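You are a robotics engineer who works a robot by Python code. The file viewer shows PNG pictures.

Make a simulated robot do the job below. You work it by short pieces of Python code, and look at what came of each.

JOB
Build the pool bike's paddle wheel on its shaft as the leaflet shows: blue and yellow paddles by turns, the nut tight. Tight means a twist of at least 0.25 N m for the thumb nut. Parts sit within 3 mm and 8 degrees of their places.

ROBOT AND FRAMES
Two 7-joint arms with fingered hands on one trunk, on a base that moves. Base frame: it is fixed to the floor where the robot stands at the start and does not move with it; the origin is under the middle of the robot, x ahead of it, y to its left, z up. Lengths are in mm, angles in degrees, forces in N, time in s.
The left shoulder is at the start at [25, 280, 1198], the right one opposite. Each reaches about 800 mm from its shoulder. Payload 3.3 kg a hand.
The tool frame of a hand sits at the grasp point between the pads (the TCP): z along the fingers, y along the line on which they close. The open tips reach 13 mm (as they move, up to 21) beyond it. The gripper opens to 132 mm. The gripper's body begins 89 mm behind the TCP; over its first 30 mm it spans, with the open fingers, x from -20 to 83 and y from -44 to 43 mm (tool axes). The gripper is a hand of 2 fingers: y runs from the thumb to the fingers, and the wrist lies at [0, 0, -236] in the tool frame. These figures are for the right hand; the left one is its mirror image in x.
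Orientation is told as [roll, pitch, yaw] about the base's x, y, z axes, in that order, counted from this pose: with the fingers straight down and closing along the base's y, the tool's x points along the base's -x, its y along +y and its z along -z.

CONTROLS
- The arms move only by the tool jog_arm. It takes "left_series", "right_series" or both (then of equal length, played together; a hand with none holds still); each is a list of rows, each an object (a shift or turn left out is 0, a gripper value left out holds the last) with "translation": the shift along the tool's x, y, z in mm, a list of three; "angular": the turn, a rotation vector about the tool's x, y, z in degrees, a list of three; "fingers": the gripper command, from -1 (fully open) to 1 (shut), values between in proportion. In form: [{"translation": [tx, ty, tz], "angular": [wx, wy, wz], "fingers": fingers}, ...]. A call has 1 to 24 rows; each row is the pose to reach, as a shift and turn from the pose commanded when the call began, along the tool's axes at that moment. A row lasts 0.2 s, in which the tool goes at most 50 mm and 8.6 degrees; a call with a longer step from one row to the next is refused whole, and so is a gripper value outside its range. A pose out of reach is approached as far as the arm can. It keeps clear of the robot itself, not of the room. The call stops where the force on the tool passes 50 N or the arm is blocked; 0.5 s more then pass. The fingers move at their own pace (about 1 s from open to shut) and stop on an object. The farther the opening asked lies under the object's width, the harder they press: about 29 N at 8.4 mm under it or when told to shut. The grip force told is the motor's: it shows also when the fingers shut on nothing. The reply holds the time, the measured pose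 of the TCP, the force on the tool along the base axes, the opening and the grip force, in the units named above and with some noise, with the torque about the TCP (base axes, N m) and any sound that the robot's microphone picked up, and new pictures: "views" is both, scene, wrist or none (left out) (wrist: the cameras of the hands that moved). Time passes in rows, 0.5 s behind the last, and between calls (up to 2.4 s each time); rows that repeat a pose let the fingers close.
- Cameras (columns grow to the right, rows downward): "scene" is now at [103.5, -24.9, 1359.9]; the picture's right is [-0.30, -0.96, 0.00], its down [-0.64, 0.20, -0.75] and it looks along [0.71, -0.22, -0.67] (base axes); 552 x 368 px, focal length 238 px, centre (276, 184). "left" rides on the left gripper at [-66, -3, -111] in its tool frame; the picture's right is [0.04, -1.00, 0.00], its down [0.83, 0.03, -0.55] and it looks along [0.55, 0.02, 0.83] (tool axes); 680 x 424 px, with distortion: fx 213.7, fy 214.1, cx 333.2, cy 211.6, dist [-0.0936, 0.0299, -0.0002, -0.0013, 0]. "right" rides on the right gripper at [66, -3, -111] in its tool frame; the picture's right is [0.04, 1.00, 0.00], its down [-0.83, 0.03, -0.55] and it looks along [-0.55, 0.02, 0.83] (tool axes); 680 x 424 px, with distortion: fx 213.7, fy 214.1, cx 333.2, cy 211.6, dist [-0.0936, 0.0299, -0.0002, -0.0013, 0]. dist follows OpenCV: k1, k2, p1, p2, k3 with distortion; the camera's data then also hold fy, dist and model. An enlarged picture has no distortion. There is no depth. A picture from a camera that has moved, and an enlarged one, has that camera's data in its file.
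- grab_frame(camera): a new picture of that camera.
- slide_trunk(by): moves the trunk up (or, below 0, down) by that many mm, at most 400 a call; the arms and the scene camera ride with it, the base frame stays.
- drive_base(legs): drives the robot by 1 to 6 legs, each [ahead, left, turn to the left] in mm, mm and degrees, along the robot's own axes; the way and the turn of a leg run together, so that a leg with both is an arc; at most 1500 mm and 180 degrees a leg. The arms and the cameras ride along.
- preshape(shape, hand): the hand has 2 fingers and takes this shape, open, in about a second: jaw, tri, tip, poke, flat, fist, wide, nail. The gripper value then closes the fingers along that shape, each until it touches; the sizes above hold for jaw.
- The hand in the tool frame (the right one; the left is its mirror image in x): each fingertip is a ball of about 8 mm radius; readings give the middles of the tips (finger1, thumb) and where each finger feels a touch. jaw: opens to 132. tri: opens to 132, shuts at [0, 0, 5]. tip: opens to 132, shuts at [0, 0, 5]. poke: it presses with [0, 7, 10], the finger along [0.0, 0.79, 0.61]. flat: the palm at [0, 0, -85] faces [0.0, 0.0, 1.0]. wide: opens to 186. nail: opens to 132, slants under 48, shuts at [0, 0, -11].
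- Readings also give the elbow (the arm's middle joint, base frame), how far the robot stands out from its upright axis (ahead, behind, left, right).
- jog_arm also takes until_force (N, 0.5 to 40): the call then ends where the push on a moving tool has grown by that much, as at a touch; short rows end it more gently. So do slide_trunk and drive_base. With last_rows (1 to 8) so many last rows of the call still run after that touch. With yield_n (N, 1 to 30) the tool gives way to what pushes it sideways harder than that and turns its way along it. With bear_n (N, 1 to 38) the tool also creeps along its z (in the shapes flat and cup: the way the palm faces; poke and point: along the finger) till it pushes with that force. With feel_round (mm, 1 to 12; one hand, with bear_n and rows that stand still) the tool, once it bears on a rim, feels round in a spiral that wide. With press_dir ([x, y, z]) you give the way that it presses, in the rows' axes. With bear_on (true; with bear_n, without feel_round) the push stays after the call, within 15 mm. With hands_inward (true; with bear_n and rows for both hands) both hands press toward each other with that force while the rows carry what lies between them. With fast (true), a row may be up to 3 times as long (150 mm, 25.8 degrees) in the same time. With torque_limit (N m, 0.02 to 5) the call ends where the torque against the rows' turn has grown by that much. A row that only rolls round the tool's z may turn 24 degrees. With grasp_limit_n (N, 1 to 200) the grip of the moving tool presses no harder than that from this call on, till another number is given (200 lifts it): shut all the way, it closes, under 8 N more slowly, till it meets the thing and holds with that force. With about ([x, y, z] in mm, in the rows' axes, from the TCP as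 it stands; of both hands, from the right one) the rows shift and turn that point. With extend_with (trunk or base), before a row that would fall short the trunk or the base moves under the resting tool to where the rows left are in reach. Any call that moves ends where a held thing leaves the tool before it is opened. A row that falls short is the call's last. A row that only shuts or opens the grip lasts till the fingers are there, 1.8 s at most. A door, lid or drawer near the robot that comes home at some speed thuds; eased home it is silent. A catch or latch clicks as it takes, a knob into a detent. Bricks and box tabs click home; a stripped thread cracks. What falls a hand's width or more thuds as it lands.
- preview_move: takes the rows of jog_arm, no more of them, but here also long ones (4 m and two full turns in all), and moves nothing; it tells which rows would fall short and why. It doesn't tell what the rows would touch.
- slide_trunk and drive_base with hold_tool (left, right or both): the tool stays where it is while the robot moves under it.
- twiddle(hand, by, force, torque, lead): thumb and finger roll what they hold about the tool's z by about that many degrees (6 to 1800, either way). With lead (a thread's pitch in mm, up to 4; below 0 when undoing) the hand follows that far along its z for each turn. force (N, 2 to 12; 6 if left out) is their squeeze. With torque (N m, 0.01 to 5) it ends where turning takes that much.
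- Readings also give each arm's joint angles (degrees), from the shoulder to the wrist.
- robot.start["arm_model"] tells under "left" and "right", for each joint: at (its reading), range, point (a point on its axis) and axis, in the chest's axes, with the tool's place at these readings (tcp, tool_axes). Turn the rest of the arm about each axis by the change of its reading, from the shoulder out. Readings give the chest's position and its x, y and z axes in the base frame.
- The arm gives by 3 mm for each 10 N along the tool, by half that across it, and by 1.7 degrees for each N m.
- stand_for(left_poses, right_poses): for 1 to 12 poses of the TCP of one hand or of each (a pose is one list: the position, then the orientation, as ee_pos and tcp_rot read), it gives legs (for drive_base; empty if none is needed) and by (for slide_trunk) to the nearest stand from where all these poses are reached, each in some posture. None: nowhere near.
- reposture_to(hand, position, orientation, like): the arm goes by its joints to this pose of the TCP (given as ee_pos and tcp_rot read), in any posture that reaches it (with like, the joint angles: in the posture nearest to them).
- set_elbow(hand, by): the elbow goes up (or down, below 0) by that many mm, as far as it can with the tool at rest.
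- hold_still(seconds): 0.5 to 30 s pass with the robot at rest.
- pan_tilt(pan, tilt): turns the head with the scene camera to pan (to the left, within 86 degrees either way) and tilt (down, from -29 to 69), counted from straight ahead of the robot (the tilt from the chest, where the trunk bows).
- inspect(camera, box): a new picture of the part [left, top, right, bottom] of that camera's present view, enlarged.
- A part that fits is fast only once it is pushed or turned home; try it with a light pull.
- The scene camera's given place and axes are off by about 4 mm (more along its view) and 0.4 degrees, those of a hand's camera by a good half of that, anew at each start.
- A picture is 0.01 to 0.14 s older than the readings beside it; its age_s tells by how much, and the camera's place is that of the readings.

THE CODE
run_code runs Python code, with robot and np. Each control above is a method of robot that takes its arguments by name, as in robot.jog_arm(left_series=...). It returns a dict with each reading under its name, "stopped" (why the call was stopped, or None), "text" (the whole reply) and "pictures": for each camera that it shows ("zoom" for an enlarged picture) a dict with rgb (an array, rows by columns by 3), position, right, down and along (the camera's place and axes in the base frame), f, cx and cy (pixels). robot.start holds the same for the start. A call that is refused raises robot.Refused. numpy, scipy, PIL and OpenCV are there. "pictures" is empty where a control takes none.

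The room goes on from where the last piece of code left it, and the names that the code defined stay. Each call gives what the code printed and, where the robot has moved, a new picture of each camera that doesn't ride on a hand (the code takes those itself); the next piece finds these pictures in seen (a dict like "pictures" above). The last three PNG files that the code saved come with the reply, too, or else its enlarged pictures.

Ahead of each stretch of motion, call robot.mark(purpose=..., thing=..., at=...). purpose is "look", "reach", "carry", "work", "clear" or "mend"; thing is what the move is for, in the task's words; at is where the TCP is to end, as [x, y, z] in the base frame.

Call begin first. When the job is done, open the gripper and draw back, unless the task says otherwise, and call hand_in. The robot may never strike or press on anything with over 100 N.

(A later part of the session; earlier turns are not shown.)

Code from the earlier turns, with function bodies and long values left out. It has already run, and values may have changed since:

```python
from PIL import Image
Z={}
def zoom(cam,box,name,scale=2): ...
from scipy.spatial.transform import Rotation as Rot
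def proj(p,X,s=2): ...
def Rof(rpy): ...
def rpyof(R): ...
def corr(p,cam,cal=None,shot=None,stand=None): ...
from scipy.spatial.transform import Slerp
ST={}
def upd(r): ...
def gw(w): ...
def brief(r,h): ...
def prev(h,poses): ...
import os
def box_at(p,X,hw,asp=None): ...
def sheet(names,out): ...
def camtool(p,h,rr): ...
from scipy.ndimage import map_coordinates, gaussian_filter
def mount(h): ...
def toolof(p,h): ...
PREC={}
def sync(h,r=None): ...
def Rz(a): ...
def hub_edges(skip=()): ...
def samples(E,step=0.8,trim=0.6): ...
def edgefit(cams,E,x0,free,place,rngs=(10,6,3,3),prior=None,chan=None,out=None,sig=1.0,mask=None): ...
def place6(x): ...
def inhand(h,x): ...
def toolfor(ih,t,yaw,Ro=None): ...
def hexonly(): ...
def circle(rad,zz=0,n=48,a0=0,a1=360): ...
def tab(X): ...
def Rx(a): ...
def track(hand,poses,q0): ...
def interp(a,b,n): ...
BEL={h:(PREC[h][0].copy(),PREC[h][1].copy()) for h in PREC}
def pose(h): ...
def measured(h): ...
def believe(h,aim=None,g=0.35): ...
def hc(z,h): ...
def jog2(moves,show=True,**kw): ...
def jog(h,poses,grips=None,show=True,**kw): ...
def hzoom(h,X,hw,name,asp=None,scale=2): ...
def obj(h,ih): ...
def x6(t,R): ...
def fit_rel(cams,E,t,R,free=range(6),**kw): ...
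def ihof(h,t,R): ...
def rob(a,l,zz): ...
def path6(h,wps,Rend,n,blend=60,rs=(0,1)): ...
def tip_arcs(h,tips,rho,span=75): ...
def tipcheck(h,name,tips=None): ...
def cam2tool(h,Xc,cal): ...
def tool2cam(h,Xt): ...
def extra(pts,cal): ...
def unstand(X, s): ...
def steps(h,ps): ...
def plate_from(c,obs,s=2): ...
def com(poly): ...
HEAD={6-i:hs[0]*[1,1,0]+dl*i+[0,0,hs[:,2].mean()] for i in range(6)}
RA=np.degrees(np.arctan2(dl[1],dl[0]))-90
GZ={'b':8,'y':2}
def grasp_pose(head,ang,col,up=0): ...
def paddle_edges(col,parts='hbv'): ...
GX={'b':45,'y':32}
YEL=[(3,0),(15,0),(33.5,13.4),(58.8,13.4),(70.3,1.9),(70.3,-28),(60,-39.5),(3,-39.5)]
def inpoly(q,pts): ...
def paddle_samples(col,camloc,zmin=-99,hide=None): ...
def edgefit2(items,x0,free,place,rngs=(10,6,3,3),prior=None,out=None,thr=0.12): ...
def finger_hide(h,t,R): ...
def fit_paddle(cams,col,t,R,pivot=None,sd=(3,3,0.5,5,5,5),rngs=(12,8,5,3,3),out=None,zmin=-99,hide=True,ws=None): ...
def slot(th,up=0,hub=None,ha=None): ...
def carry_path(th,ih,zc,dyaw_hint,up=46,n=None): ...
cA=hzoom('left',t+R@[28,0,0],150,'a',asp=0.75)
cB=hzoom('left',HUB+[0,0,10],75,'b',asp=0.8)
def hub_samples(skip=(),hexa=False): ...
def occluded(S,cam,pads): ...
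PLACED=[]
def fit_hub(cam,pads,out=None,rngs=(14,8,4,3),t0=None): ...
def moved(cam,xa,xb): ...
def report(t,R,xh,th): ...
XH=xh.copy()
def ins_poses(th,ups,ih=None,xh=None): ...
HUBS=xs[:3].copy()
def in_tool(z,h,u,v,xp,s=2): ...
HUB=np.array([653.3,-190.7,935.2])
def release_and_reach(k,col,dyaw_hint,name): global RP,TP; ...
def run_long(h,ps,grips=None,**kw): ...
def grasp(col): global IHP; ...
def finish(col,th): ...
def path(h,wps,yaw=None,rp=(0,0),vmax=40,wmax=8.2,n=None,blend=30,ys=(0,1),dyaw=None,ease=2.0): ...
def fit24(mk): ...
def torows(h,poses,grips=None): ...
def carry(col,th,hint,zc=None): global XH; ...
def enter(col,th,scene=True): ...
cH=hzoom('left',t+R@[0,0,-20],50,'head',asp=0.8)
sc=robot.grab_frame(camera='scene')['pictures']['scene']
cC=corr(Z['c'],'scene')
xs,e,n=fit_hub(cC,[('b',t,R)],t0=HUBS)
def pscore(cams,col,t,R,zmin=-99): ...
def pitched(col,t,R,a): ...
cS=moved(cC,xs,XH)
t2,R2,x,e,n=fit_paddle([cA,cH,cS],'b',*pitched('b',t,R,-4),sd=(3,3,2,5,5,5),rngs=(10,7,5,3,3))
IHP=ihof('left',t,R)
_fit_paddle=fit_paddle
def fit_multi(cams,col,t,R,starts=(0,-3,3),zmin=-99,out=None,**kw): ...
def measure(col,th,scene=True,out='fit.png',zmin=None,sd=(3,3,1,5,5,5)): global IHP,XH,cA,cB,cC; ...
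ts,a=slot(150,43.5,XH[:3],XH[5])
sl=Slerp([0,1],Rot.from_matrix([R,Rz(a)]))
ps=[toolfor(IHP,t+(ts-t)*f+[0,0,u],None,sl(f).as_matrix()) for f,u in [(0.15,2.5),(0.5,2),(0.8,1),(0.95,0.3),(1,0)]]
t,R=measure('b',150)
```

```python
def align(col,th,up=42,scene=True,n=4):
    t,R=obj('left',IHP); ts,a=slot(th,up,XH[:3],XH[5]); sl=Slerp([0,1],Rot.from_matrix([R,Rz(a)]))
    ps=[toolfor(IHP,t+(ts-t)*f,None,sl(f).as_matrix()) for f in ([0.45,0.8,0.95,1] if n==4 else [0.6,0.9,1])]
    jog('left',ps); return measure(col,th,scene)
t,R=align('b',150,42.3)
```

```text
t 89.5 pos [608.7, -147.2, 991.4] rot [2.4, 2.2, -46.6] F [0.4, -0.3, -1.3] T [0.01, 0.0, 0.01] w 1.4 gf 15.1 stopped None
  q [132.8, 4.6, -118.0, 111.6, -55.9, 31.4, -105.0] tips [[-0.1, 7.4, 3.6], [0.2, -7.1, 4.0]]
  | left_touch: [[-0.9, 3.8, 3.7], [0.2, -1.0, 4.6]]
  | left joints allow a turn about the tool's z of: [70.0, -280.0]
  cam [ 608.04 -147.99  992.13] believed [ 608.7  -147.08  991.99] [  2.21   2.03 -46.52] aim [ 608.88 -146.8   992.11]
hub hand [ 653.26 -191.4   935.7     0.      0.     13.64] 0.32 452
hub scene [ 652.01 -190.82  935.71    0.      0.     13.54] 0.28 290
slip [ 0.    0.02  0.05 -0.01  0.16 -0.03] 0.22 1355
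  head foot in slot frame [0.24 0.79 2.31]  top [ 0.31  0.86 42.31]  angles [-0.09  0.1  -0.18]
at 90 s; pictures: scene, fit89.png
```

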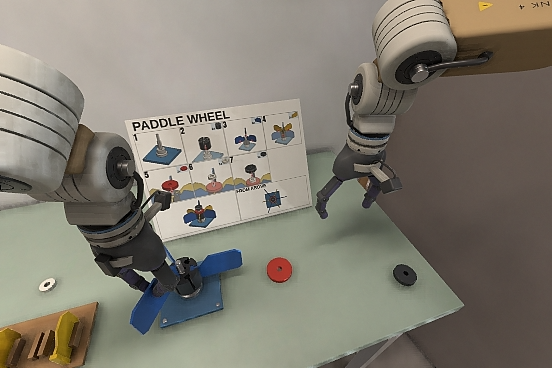

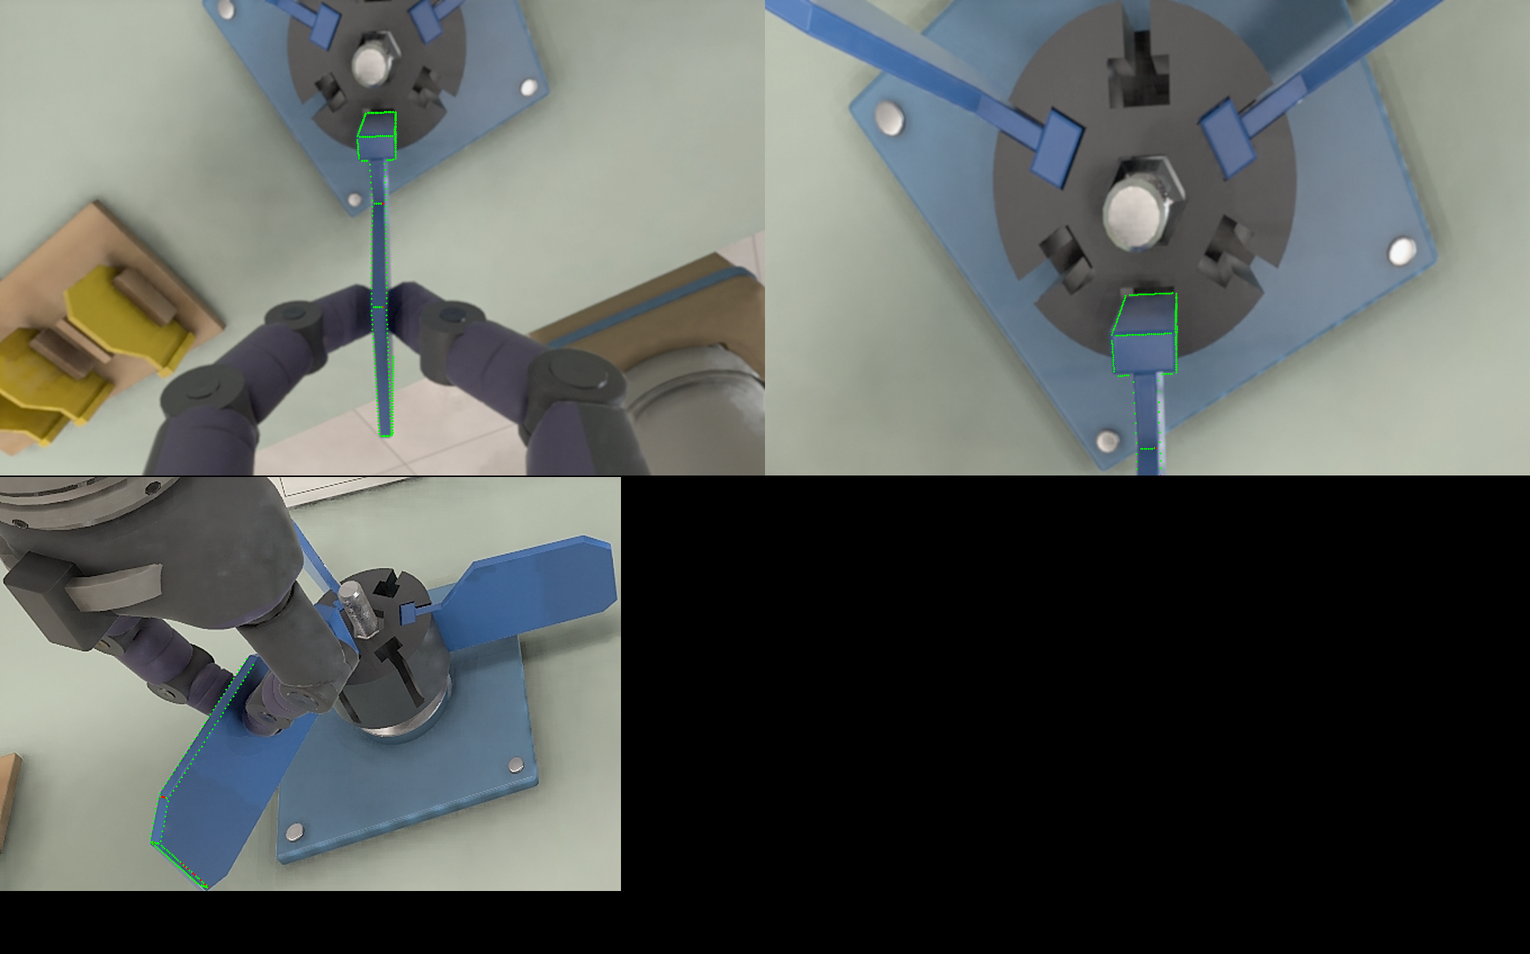

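```python
def settle(h,s=0.8):
    r=upd(robot.hold_still(seconds=s)); sync(h,r); believe(h,BEL[h],g=0.2); print('settled: cam',PREC[h][0],'read',r[h+'_ee_pos'],'believed',BEL[h][0],'F',r.get(h+'_mean force'))
settle('left',1.0); t,R=measure('b',150,False)
```

```text
settled: cam [ 608.12 -147.98  992.14] read [608.7, -147.2, 991.3] believed [ 608.64 -147.18  991.93] F [0.05, -0.02, -0.2]
hub hand [ 653.24 -191.36  935.73    0.      0.     13.65] 0.31 424
slip [-0.3   0.03  0.88 -0.26  1.55 -0.13] 0.16 1202
  head foot in slot frame [-1.37  0.81  4.35]  top [-0.23  1.08 44.33]  angles [-0.39  1.62 -0.34]
at 91 s; pictures: scene, fit90.png
```

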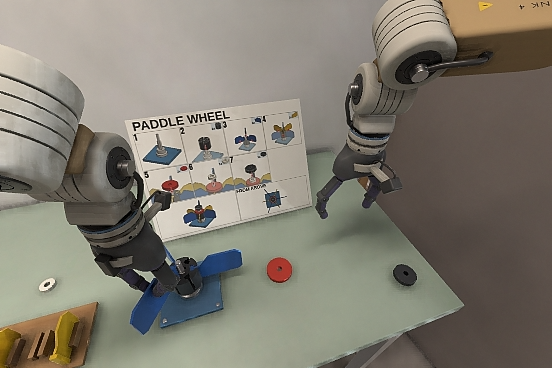

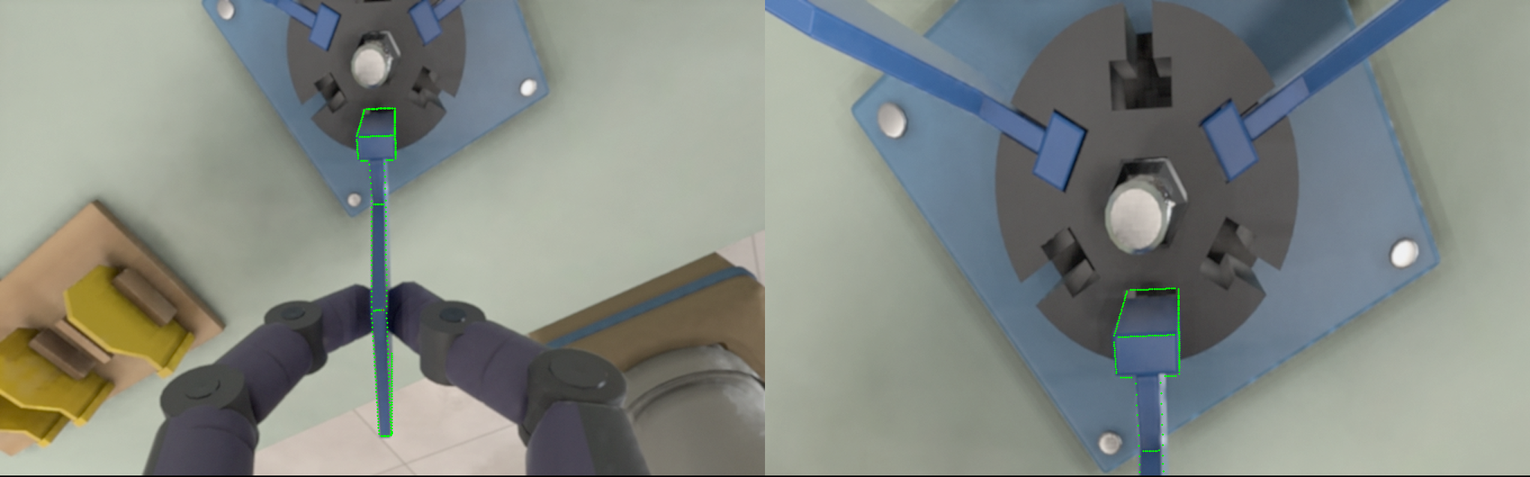

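```python
def chroma(c_):
    if 'feat' in c_: return c_['feat']
    s=np.sqrt(np.asarray(c_['rgb'],float)+4); f=np.stack([0.55*s.mean(-1),2.2*(s[...,2]-s[...,0]),2.2*(s[...,1]-(s[...,0]+s[...,2])/2)],-1)
    q=(f-f.min()+1)**2-4   # edgefit takes the root again
    return q
_fit0=_fit_paddle; _ps0=pscore
def asfeat(cams): return [dict(c_,rgb=chroma(c_),show=c_['rgb']) for c_ in cams]
def fit_multi(cams,col,t,R,starts=(0,-3,3),zmin=-99,out=None,**kw):
    best=None; fc=asfeat(cams)
    for a in starts:
        res=_fit0(fc,col,*pitched(col,t,R,a),zmin=zmin,**kw); s_=pscore(fc,col,res[0],res[1],zmin)-0.001*abs(a+res[2][4])
        if best is None or s_>best[0]: best=(s_,a,res)
    s_,a,res=best; kw['rngs']=(2.5,2.5,2.5,2.5)
    fin=_fit0(cams,col,res[0],res[1],zmin=zmin,out=out,**kw); x=res[2]+fin[2]; x[4]+=a
    return fin[0],fin[1],x,fin[3],fin[4]
t,R=obj('left',IHP)
t2,R2,x,e,n=fit_multi([cA,cB],'b',t,R,sd=(3,3,1,5,5,5),rngs=(10,7,5,3,3)); print(x,e,n); report(t2,R2,XH,150)
IHP=ihof('left',t2,R2); t,R=measure('b',150)
```

```text
[-0.02 -0.    0.02  0.19 -1.75  0.05] 0.16 1203
  head foot in slot frame [0.08 0.92 3.  ]  top [-0.    1.06 43.  ]  angles [-0.2  -0.12 -0.28]
hub hand [ 653.23 -191.37  935.72    0.      0.     13.63] 0.32 457
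hub scene [ 652.26 -190.78  935.46    0.      0.     13.46] 0.32 288
slip [ 0.19  0.01 -0.91  0.08  0.07  0.07] 0.19 1338
  head foot in slot frame [0.21 0.93 2.16]  top [ 0.17  1.02 42.16]  angles [-0.12 -0.05 -0.19]
at 91 s; pictures: fit90.png
```

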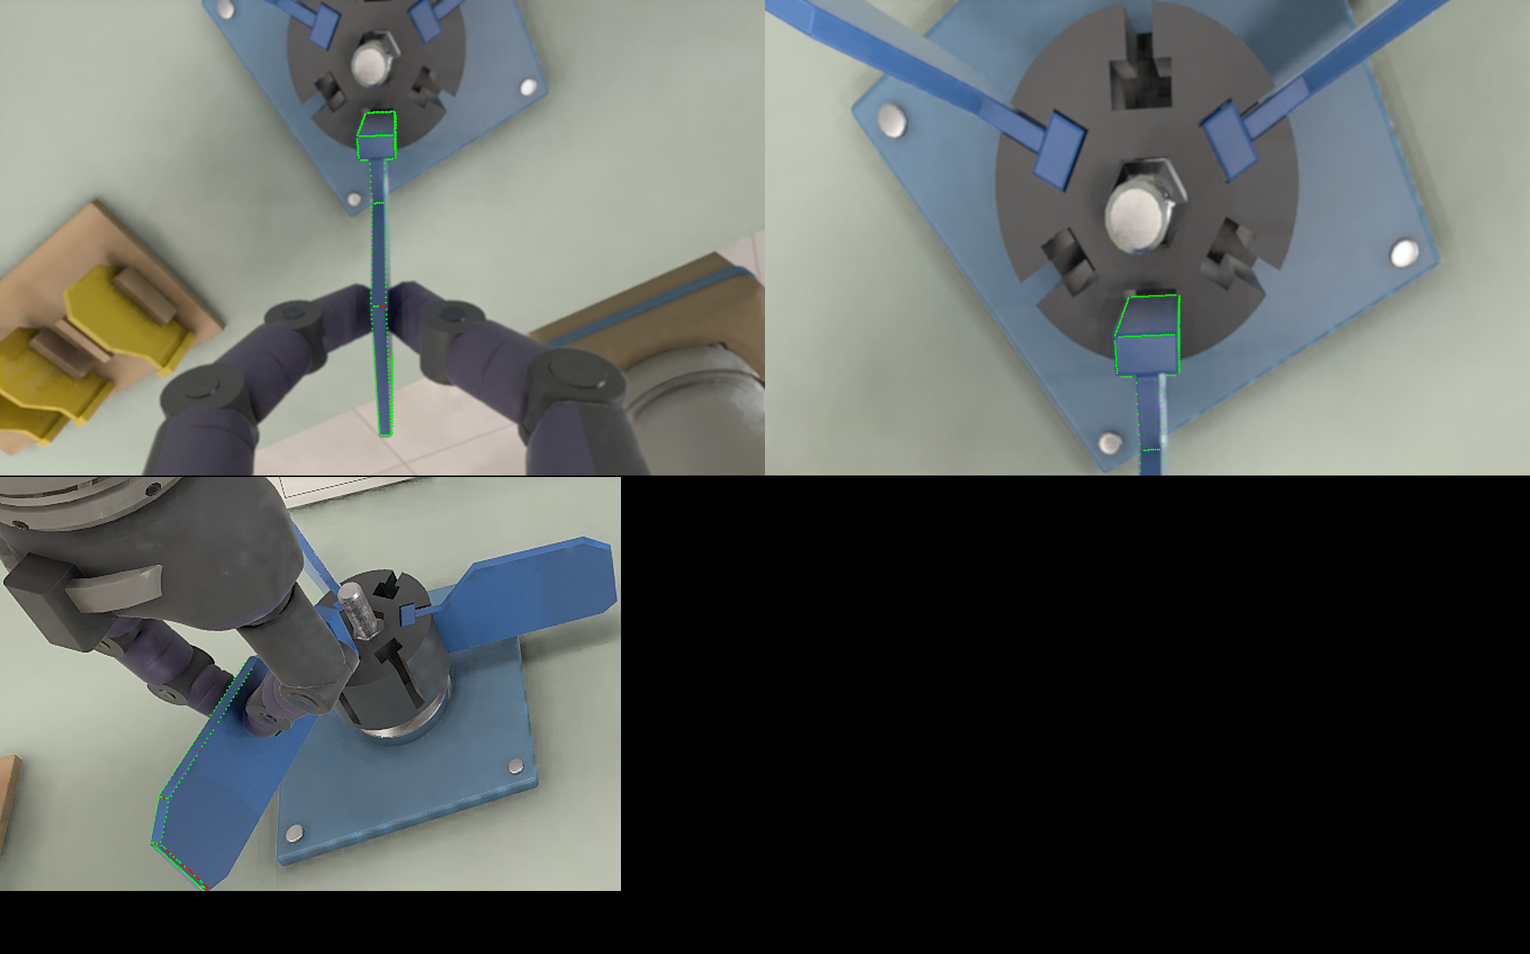

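```python
def enter(col,th,ups,gain=0.8,scene=True):
    t,R=obj('left',IHP); ts,a=slot(th,0,XH[:3],XH[5]); d=(t+R@[0,0,-40]-ts)*[1,1,0]*(1-gain)
    ps=[(p+d,Rt) for p,Rt in ins_poses(th,ups)]
    r=jog('left',ps,until_force=2.5); return measure(col,th,scene)
robot.mark(purpose='carry',thing='blue paddle',at=[float(v) for v in ins_poses(150,[0])[0][0]])
t,R=enter('b',150,[41.8,41,40,39,37.5,36],0.8)
```

```text
t 92.2 pos [610.2, -146.3, 984.9] rot [2.4, 2.2, -46.6] F [0.2, -0.4, -0.2] T [-0.02, 0.0, 0.0] w 1.4 gf 14.9 stopped None
  q [131.9, 4.5, -118.4, 111.7, -55.7, 30.3, -105.0] tips [[-0.1, 7.4, 3.6], [0.2, -7.1, 4.0]]
  | left_touch: [[-0.1, 2.4, 3.4], [0.1, -1.4, 4.3]]
  | left joints allow a turn about the tool's z of: [70.0, -280.0]
  cam [ 609.22 -145.39  985.24] believed [ 609.41 -146.45  985.5 ] [  2.21   2.06 -46.41] aim [ 609.24 -146.78  985.74]
hub hand [ 653.13 -190.96  935.27    0.      0.     13.74] 0.29 462
hub scene [ 652.4  -190.87  935.25    0.      0.     13.48] 0.27 297
slip [-0.02 -0.17  0.   -0.92  0.14 -0.22] 0.17 1198
  head foot in slot frame [-0.29 -0.74 -3.73]  top [-0.23 -0.04 36.27]  angles [-0.99  0.09 -0.44]
at 92 s; pictures: scene, fit92.png
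```

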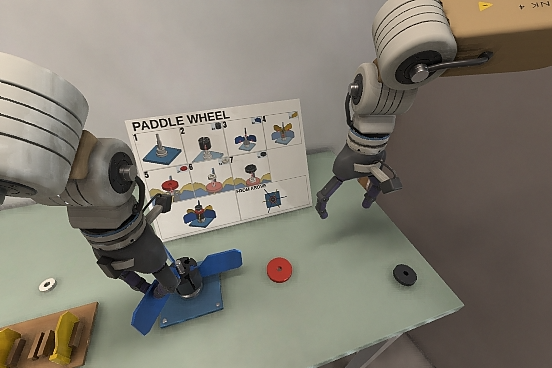

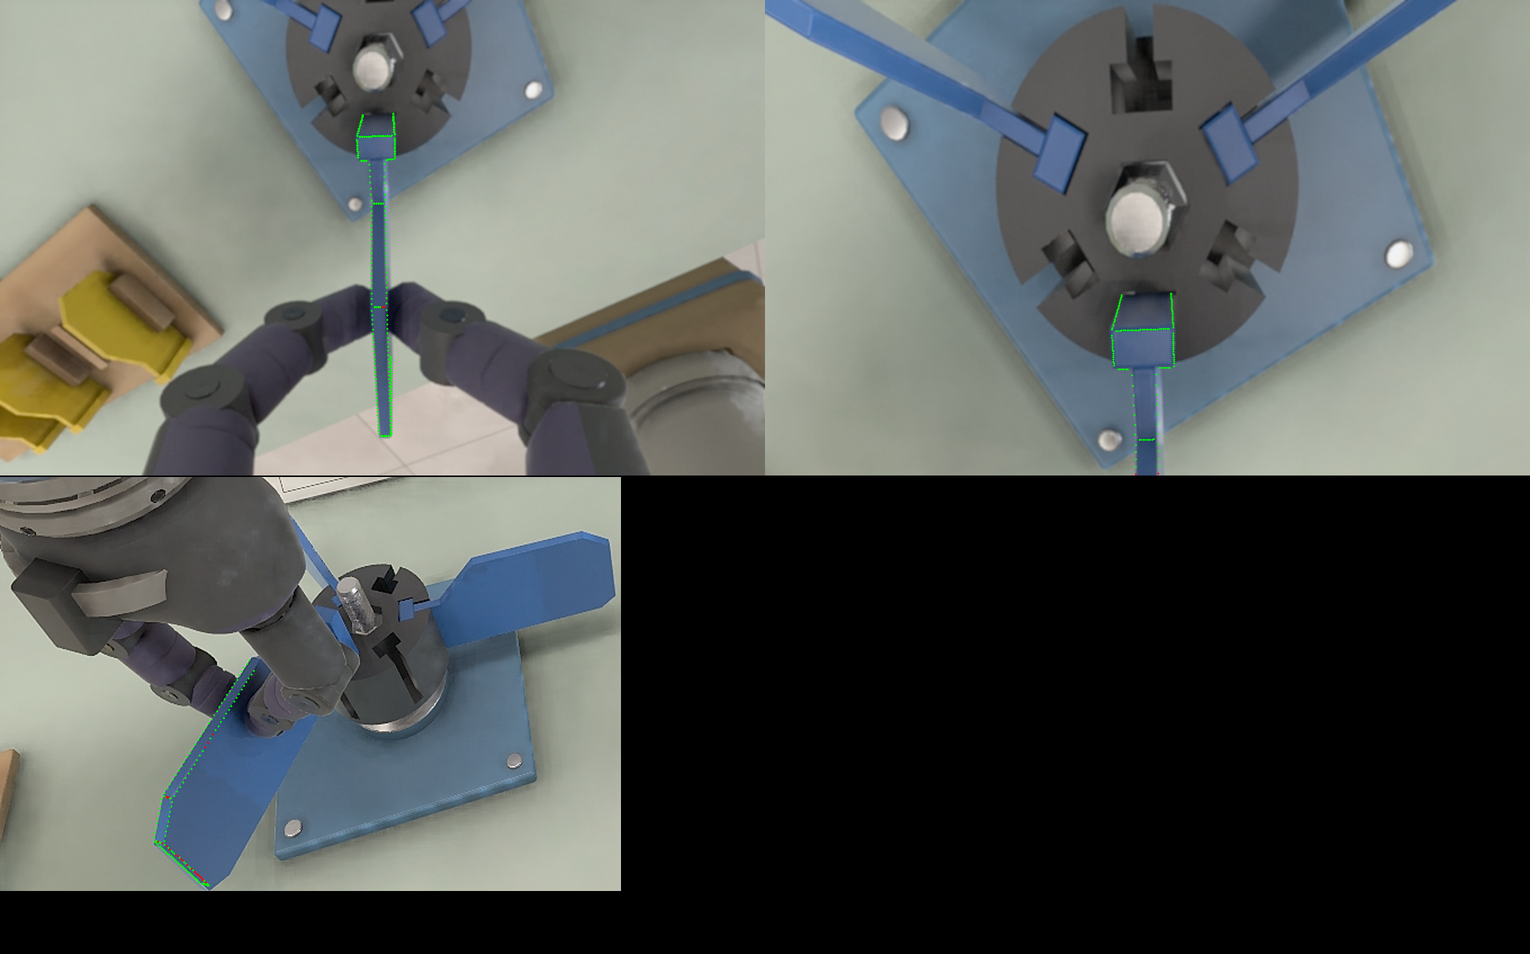

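```python
def finish(col,th,scene=True):
    t,R=obj('left',IHP); p,Rt=pose('left'); ts,a=slot(th,0,XH[:3],XH[5]); d=(ts-t)*[.7,.7,0]; u0=t[2]-ts[2]
    ups=[u for u in [33,29,24,19,14,9.5,6,3,1,-0.3,-1.2] if u<u0-1.5]
    ps=[(p+d*min(1,(i+1)/3)+[0,0,u-u0],Rt) for i,u in enumerate(ups)]
    r=jog('left',ps,until_force=3); return measure(col,th,scene,zmin=-1)
t,R=finish('b',150)
```

```text
t 94.7 pos [609.4, -144.9, 949.2] rot [2.4, 2.2, -46.6] F [0.0, -0.3, -0.4] T [-0.04, -0.02, 0.0] w 1.4 gf 14.8 stopped None
  q [126.8, 3.4, -120.6, 112.3, -54.4, 24.3, -104.1] tips [[-0.1, 7.4, 3.6], [0.2, -7.1, 4.0]]
  | left_touch: [[-0.1, 2.7, 3.9], [0.3, -1.1, 4.2]]
  | left joints allow a turn about the tool's z of: [70.0, -280.0]
  cam [ 609.85 -145.46  949.14] believed [ 609.4  -145.95  948.43] [  2.26   2.09 -46.47] aim [ 609.28 -146.36  948.04]
hub hand [ 653.31 -191.09  934.68    0.      0.     13.89] 0.32 448
hub scene [ 652.29 -190.82  935.39    0.      0.     13.6 ] 0.43 391
slip [-0.23  0.06  0.11  0.56  0.39  0.02] 0.13 1077
  head foot in slot frame [ -0.23  -0.56 -39.86]  top [ 0.08 -0.23  0.14]  angles [-0.48  0.44 -0.64]
at 95 s; pictures: scene, fit94.png
```

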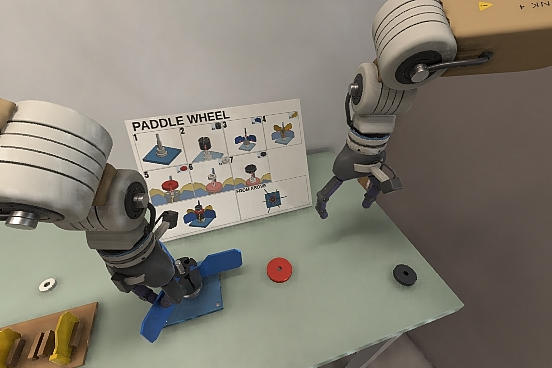

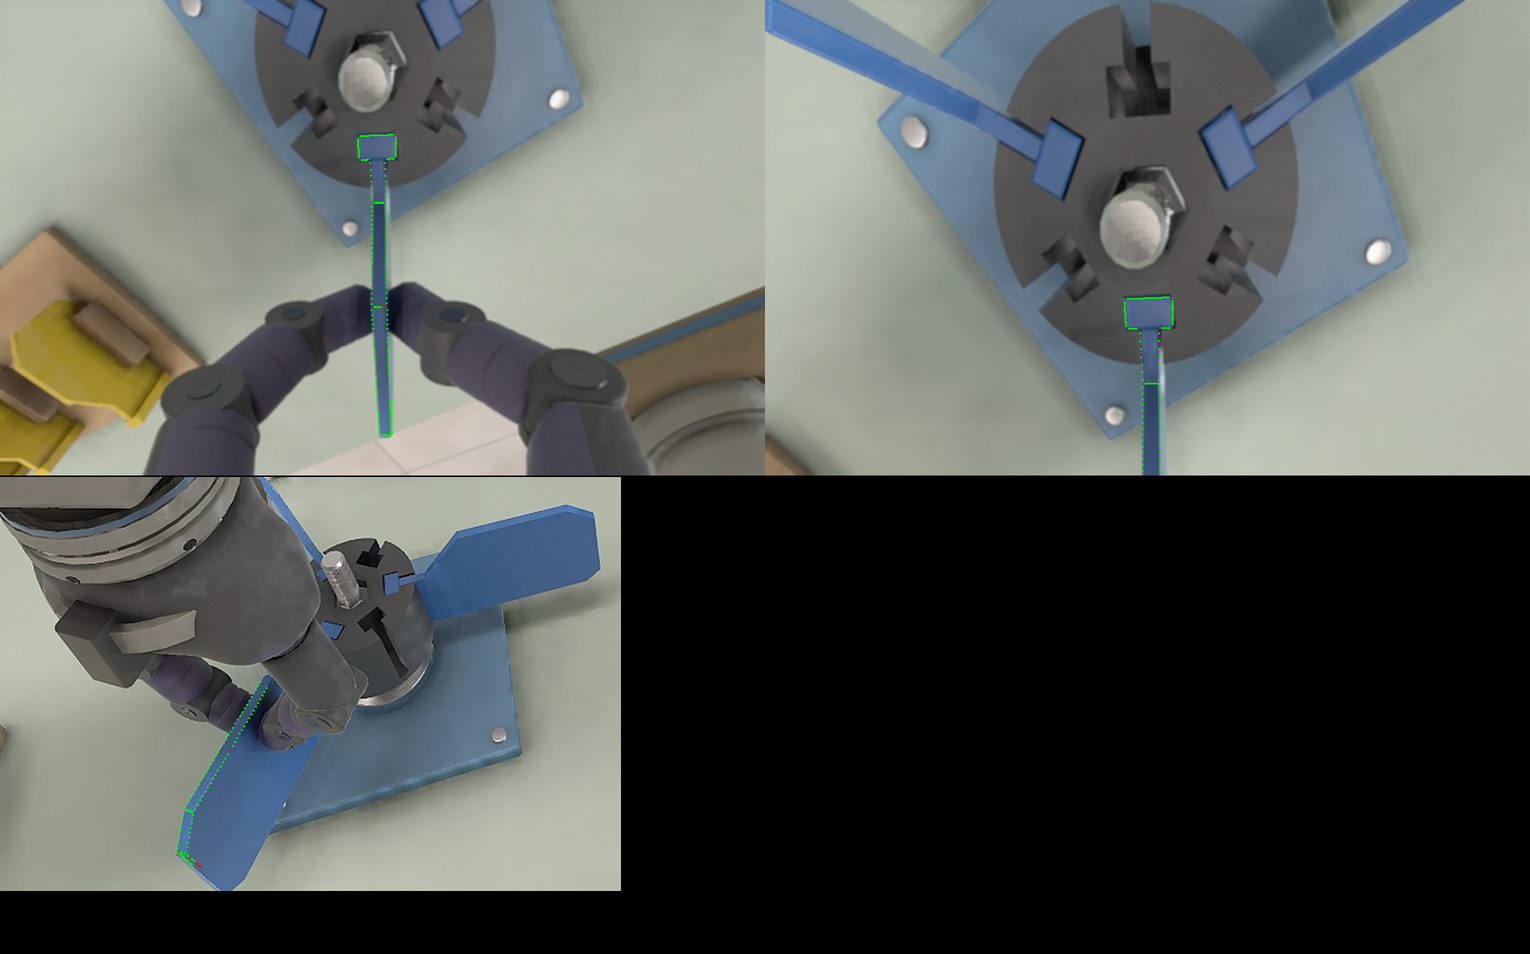

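```python
PLACED.append(('b',150)); HUB=np.array([653.1,-190.9,935.0]); HA=13.6
REV=False
def grasp_pose(head,ang,col,up=0): return head+Rz(ang)@[GX[col],0,GZ[col]+5+up],Rof([0,0,ang+(0 if REV else 180)])
def release_and_reach(k,col,dyaw_hint,name):
    global TP,RP
    p,R=pose('left'); pg,Rg=grasp_pose(HEAD[k],RA,col,36)
    robot.mark(purpose='clear',thing=name,at=[float(p[0]),float(p[1]),1000.])
    jog('left',[(p,R)],[gw(18)],show=False)
    robot.mark(purpose='reach',thing=('blue' if col=='b' else 'yellow')+' paddle',at=[float(v) for v in pg-[0,0,36]])
    p,R=pose('left'); y0=rpyof(R)[2]; dy=(rpyof(Rg)[2]-y0-dyaw_hint+180)%360-180+dyaw_hint
    Ltot=(1003-p[2])+np.linalg.norm(pg[:2]-p[:2])+(990-pg[2])-25
    ps=path('left',[[p[0],p[1],1003],[pg[0],pg[1],990],pg],dyaw=dy,blend=30,vmax=38,wmax=8.3,ys=(48/Ltot,1-14/Ltot))
    print(len(ps),steps('left',ps)); run_long('left',ps)
    c=hzoom('left',HEAD[k]+Rz(RA)@[35 if col=='b' else 25,0,0],100,'a',asp=0.9); c1=hzoom('left',HEAD[k]+[0,0,-10],42,'b',asp=0.62); os.remove('a.png'); os.remove('b.png')
    TP,RP,x,e,n=_fit0([c,c1],col,HEAD[k]+[0,0,1],Rz(RA),sd=(3,3,0.7,1,0.3,2),out='fitr.png',pivot=[0,0,0]); print('rack',x,e,n,ihof('left',TP,RP)[1])
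    im=Image.open('fitr.png'); os.remove('fitr.png'); im.resize((im.width*3//4,im.height*3//4)).save('rack%d.png'%k)
REV=True
release_and_reach(6,'y',30,'blue paddle')
```

```text
9 (np.float64(36.41421136668284), np.float64(5.5218707836356105))
t 98.5 pos [674.2, 20.5, 939.5] rot [-0.3, 0.1, -16.7] F [-0.2, -0.7, 0.5] T [-0.02, -0.01, 0.03] w 19.5 gf 0.0 stopped None
  q [125.8, 40.3, -126.1, 122.1, -65.8, 15.1, -103.2] tips [[0.3, 17.2, 4.8], [-0.2, -17.0, 4.4]]
  | left joints allow a turn about the tool's z of: [70.0, -270.0]
  cam [674.17  21.34 940.7 ] believed [674.41  21.25 940.53] [ -0.1    0.   -16.54] aim [674.53  21.43 940.76]
rack [1.03 0.36 0.26 0.21 0.36 0.23] 0.13 1083 [30.91  0.58 41.51]
at 99 s; pictures: scene, rack6.png
```

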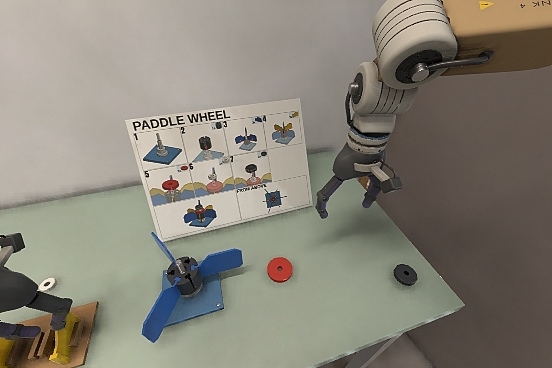

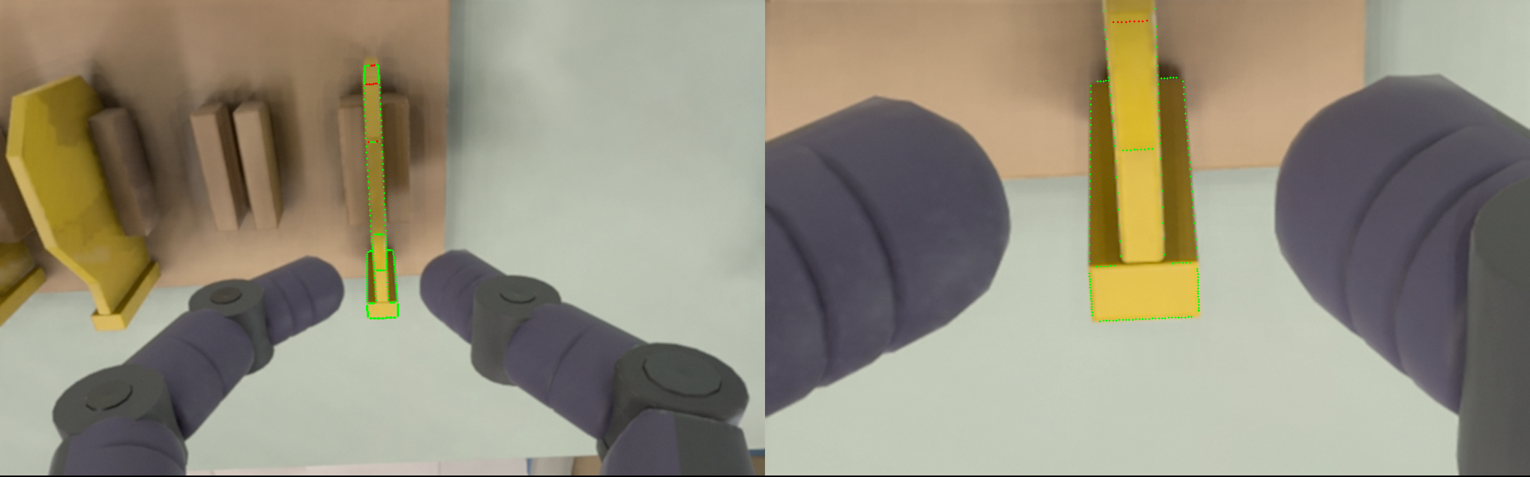

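```python
YEL[5]=(70.3,-32); YEL[6]=(63,-39.5)
def carry(col,th,hint,zc=None,up=46):
    global XH
    zc=zc or 975+40+GZ[col]+5+4
    ts,a=slot(th,up); pt,Rt=toolfor(IHP,ts,a); e=rpyof(Rt); p0,R0_=pose('left'); dy=(e[2]-rpyof(R0_)[2]-hint+180)%360-180+hint
    Ltot=(zc-p0[2])+np.linalg.norm(pt[:2]-p0[:2])+(zc-pt[2])-30
    ps=path('left',[[p0[0],p0[1],zc],[pt[0],pt[1],zc],pt+[0,0,3]],dyaw=dy,rp=e[:2],blend=34,vmax=36,wmax=8.4,ys=(66/Ltot,1-32/Ltot))+[(pt,Rt)]
    print(len(ps),steps('left',ps))
    txt=robot.preview_move(left_series=torows('left',ps[-24:]))['text']
    if not txt.startswith('every'): print(txt); raise SystemExit
    robot.mark(purpose='carry',thing=('blue' if col=='b' else 'yellow')+' paddle',at=[float(v) for v in pt-[0,0,up]])
    run_long('left',ps); XH=np.array([*HUB,0,0,HA]); return measure(col,th)
r=grasp('y')
assert r['left_grasp_force']>8 and 'left_touch' in r
t,R=carry('y',90,90)
```

```text
t 100.8 pos [676.8, 20.6, 905.5] rot [-0.3, 0.1, -16.2] F [0.3, 0.2, 0.5] T [0.0, 0.02, -0.02] w 1.1 gf 15.1 stopped None
  q [118.7, 40.2, -125.8, 120.5, -64.6, 9.1, -103.7] tips [[0.4, 7.9, 4.8], [-0.1, -6.9, 4.4]]
  | left_touch: [[-0.1, 3.0, 5.2], [0.7, -0.6, 4.0]]
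  | left joints allow a turn about the tool's z of: [70.0, -270.0]
  cam [674.9   19.   906.32] believed [675.61  20.6  905.98] [ -0.11   0.03 -16.21] aim [675.48  21.03 906.02]
gripped [ 1.05  0.21  0.97 -0.13  1.42 -0.11] 0.14 1059 [31.22  1.25  5.21] [-179.82   -1.75 -179.89]
17 (np.float64(31.99713344674376), np.float64(7.965361595348829))
t 104.7 pos [668.5, -144.8, 987.6] rot [-0.5, -1.8, 73.9] F [0.5, 0.0, -0.5] T [0.0, -0.04, 0.0] w 1.0 gf 15.2 stopped None
  q [123.0, 9.0, -113.1, 99.2, -69.5, 27.2, -1.0] tips [[0.4, 7.9, 4.8], [-0.1, -6.9, 4.4]]
  | left_touch: [[-0.3, 3.0, 4.9], [-0.2, -1.0, 4.1]]
  | left joints allow a turn about the tool's z of: [180.0, -170.0]
  cam [ 668.26 -144.65  987.46] believed [ 668.18 -144.37  987.3 ] [-0.31 -1.77 73.82] aim [ 668.08 -144.17  987.17]
hub hand [ 652.82 -191.27  933.87    0.      0.     12.58] 0.37 237
hub scene [ 651.98 -190.81  936.01    0.      0.     13.48] 0.32 380
slip [-2.94 -0.13 -2.29 -1.39 -1.52  0.01] 0.18 1301
  head foot in slot frame [-1.33 -1.32  4.03]  top [-2.42 -0.29 44.  ]  angles [-1.51 -1.54  1.13]
at 105 s; pictures: scene, fit104.png
```

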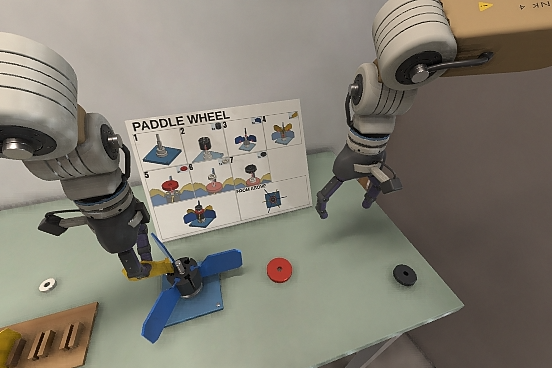

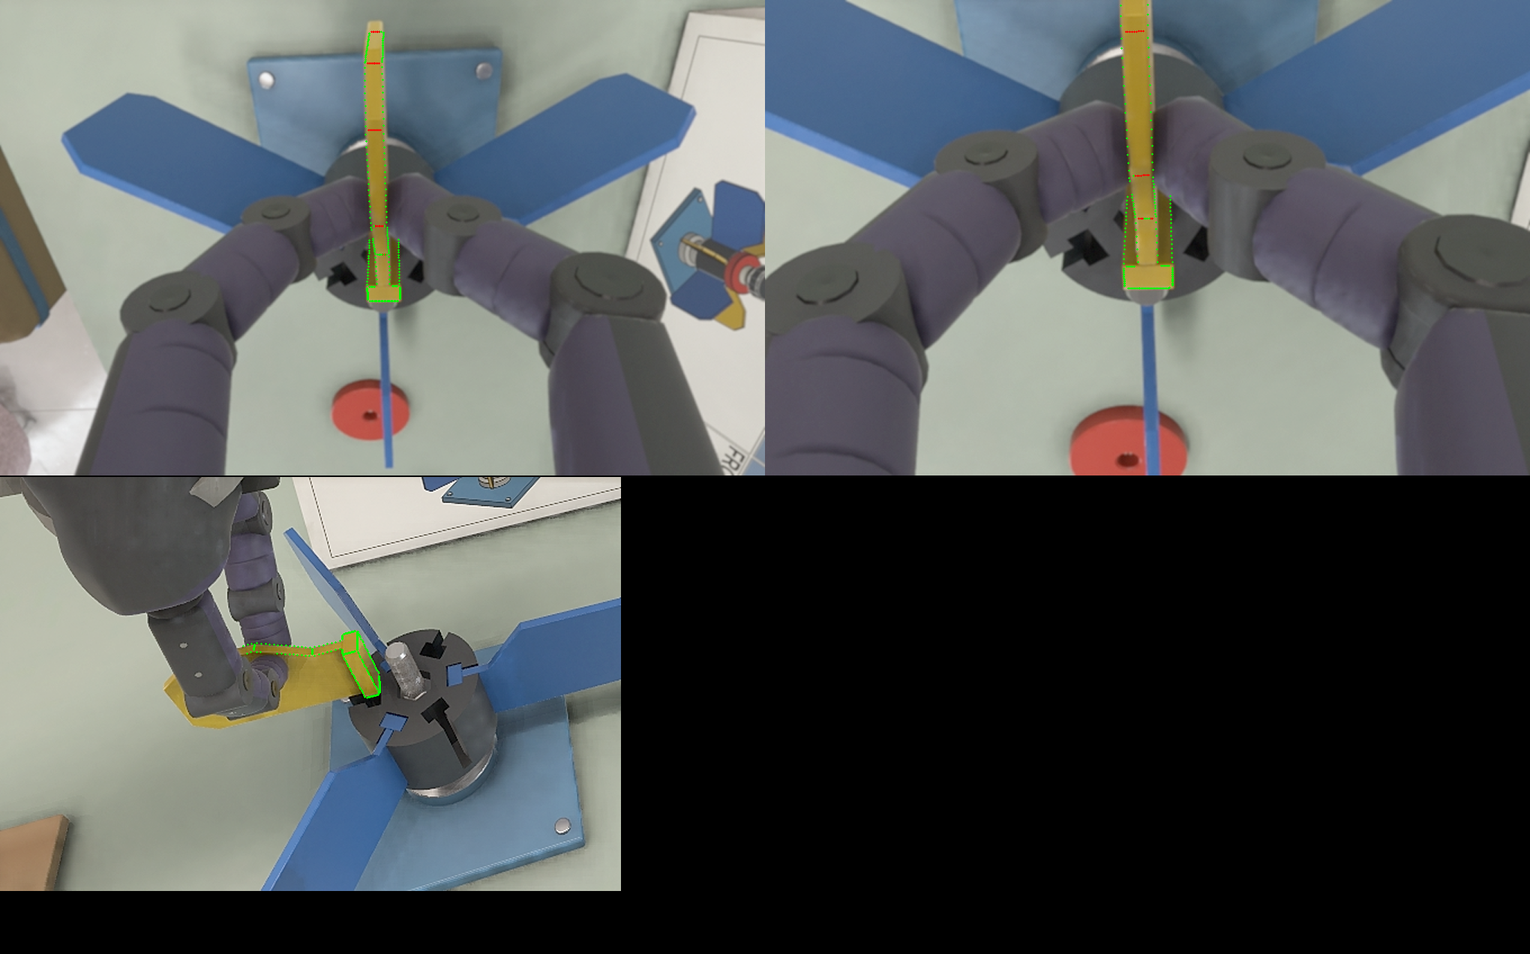

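```python
t,R=obj('left',IHP)
cW=hzoom('left',t+R@[25,0,-20],125,'yw',asp=0.8); cH=hzoom('left',t+R@[0,0,-8],55,'yh',asp=0.7)
sc=robot.grab_frame(camera='scene')['pictures']['scene']; zoom('scene',box_at(corr(sc,'scene'),t+R@[18,0,-28],48),'ys'); cS=corr(Z['ys'],'scene')
```

```text
at 105 s; pictures: yw.png, yh.png, ys.png
```

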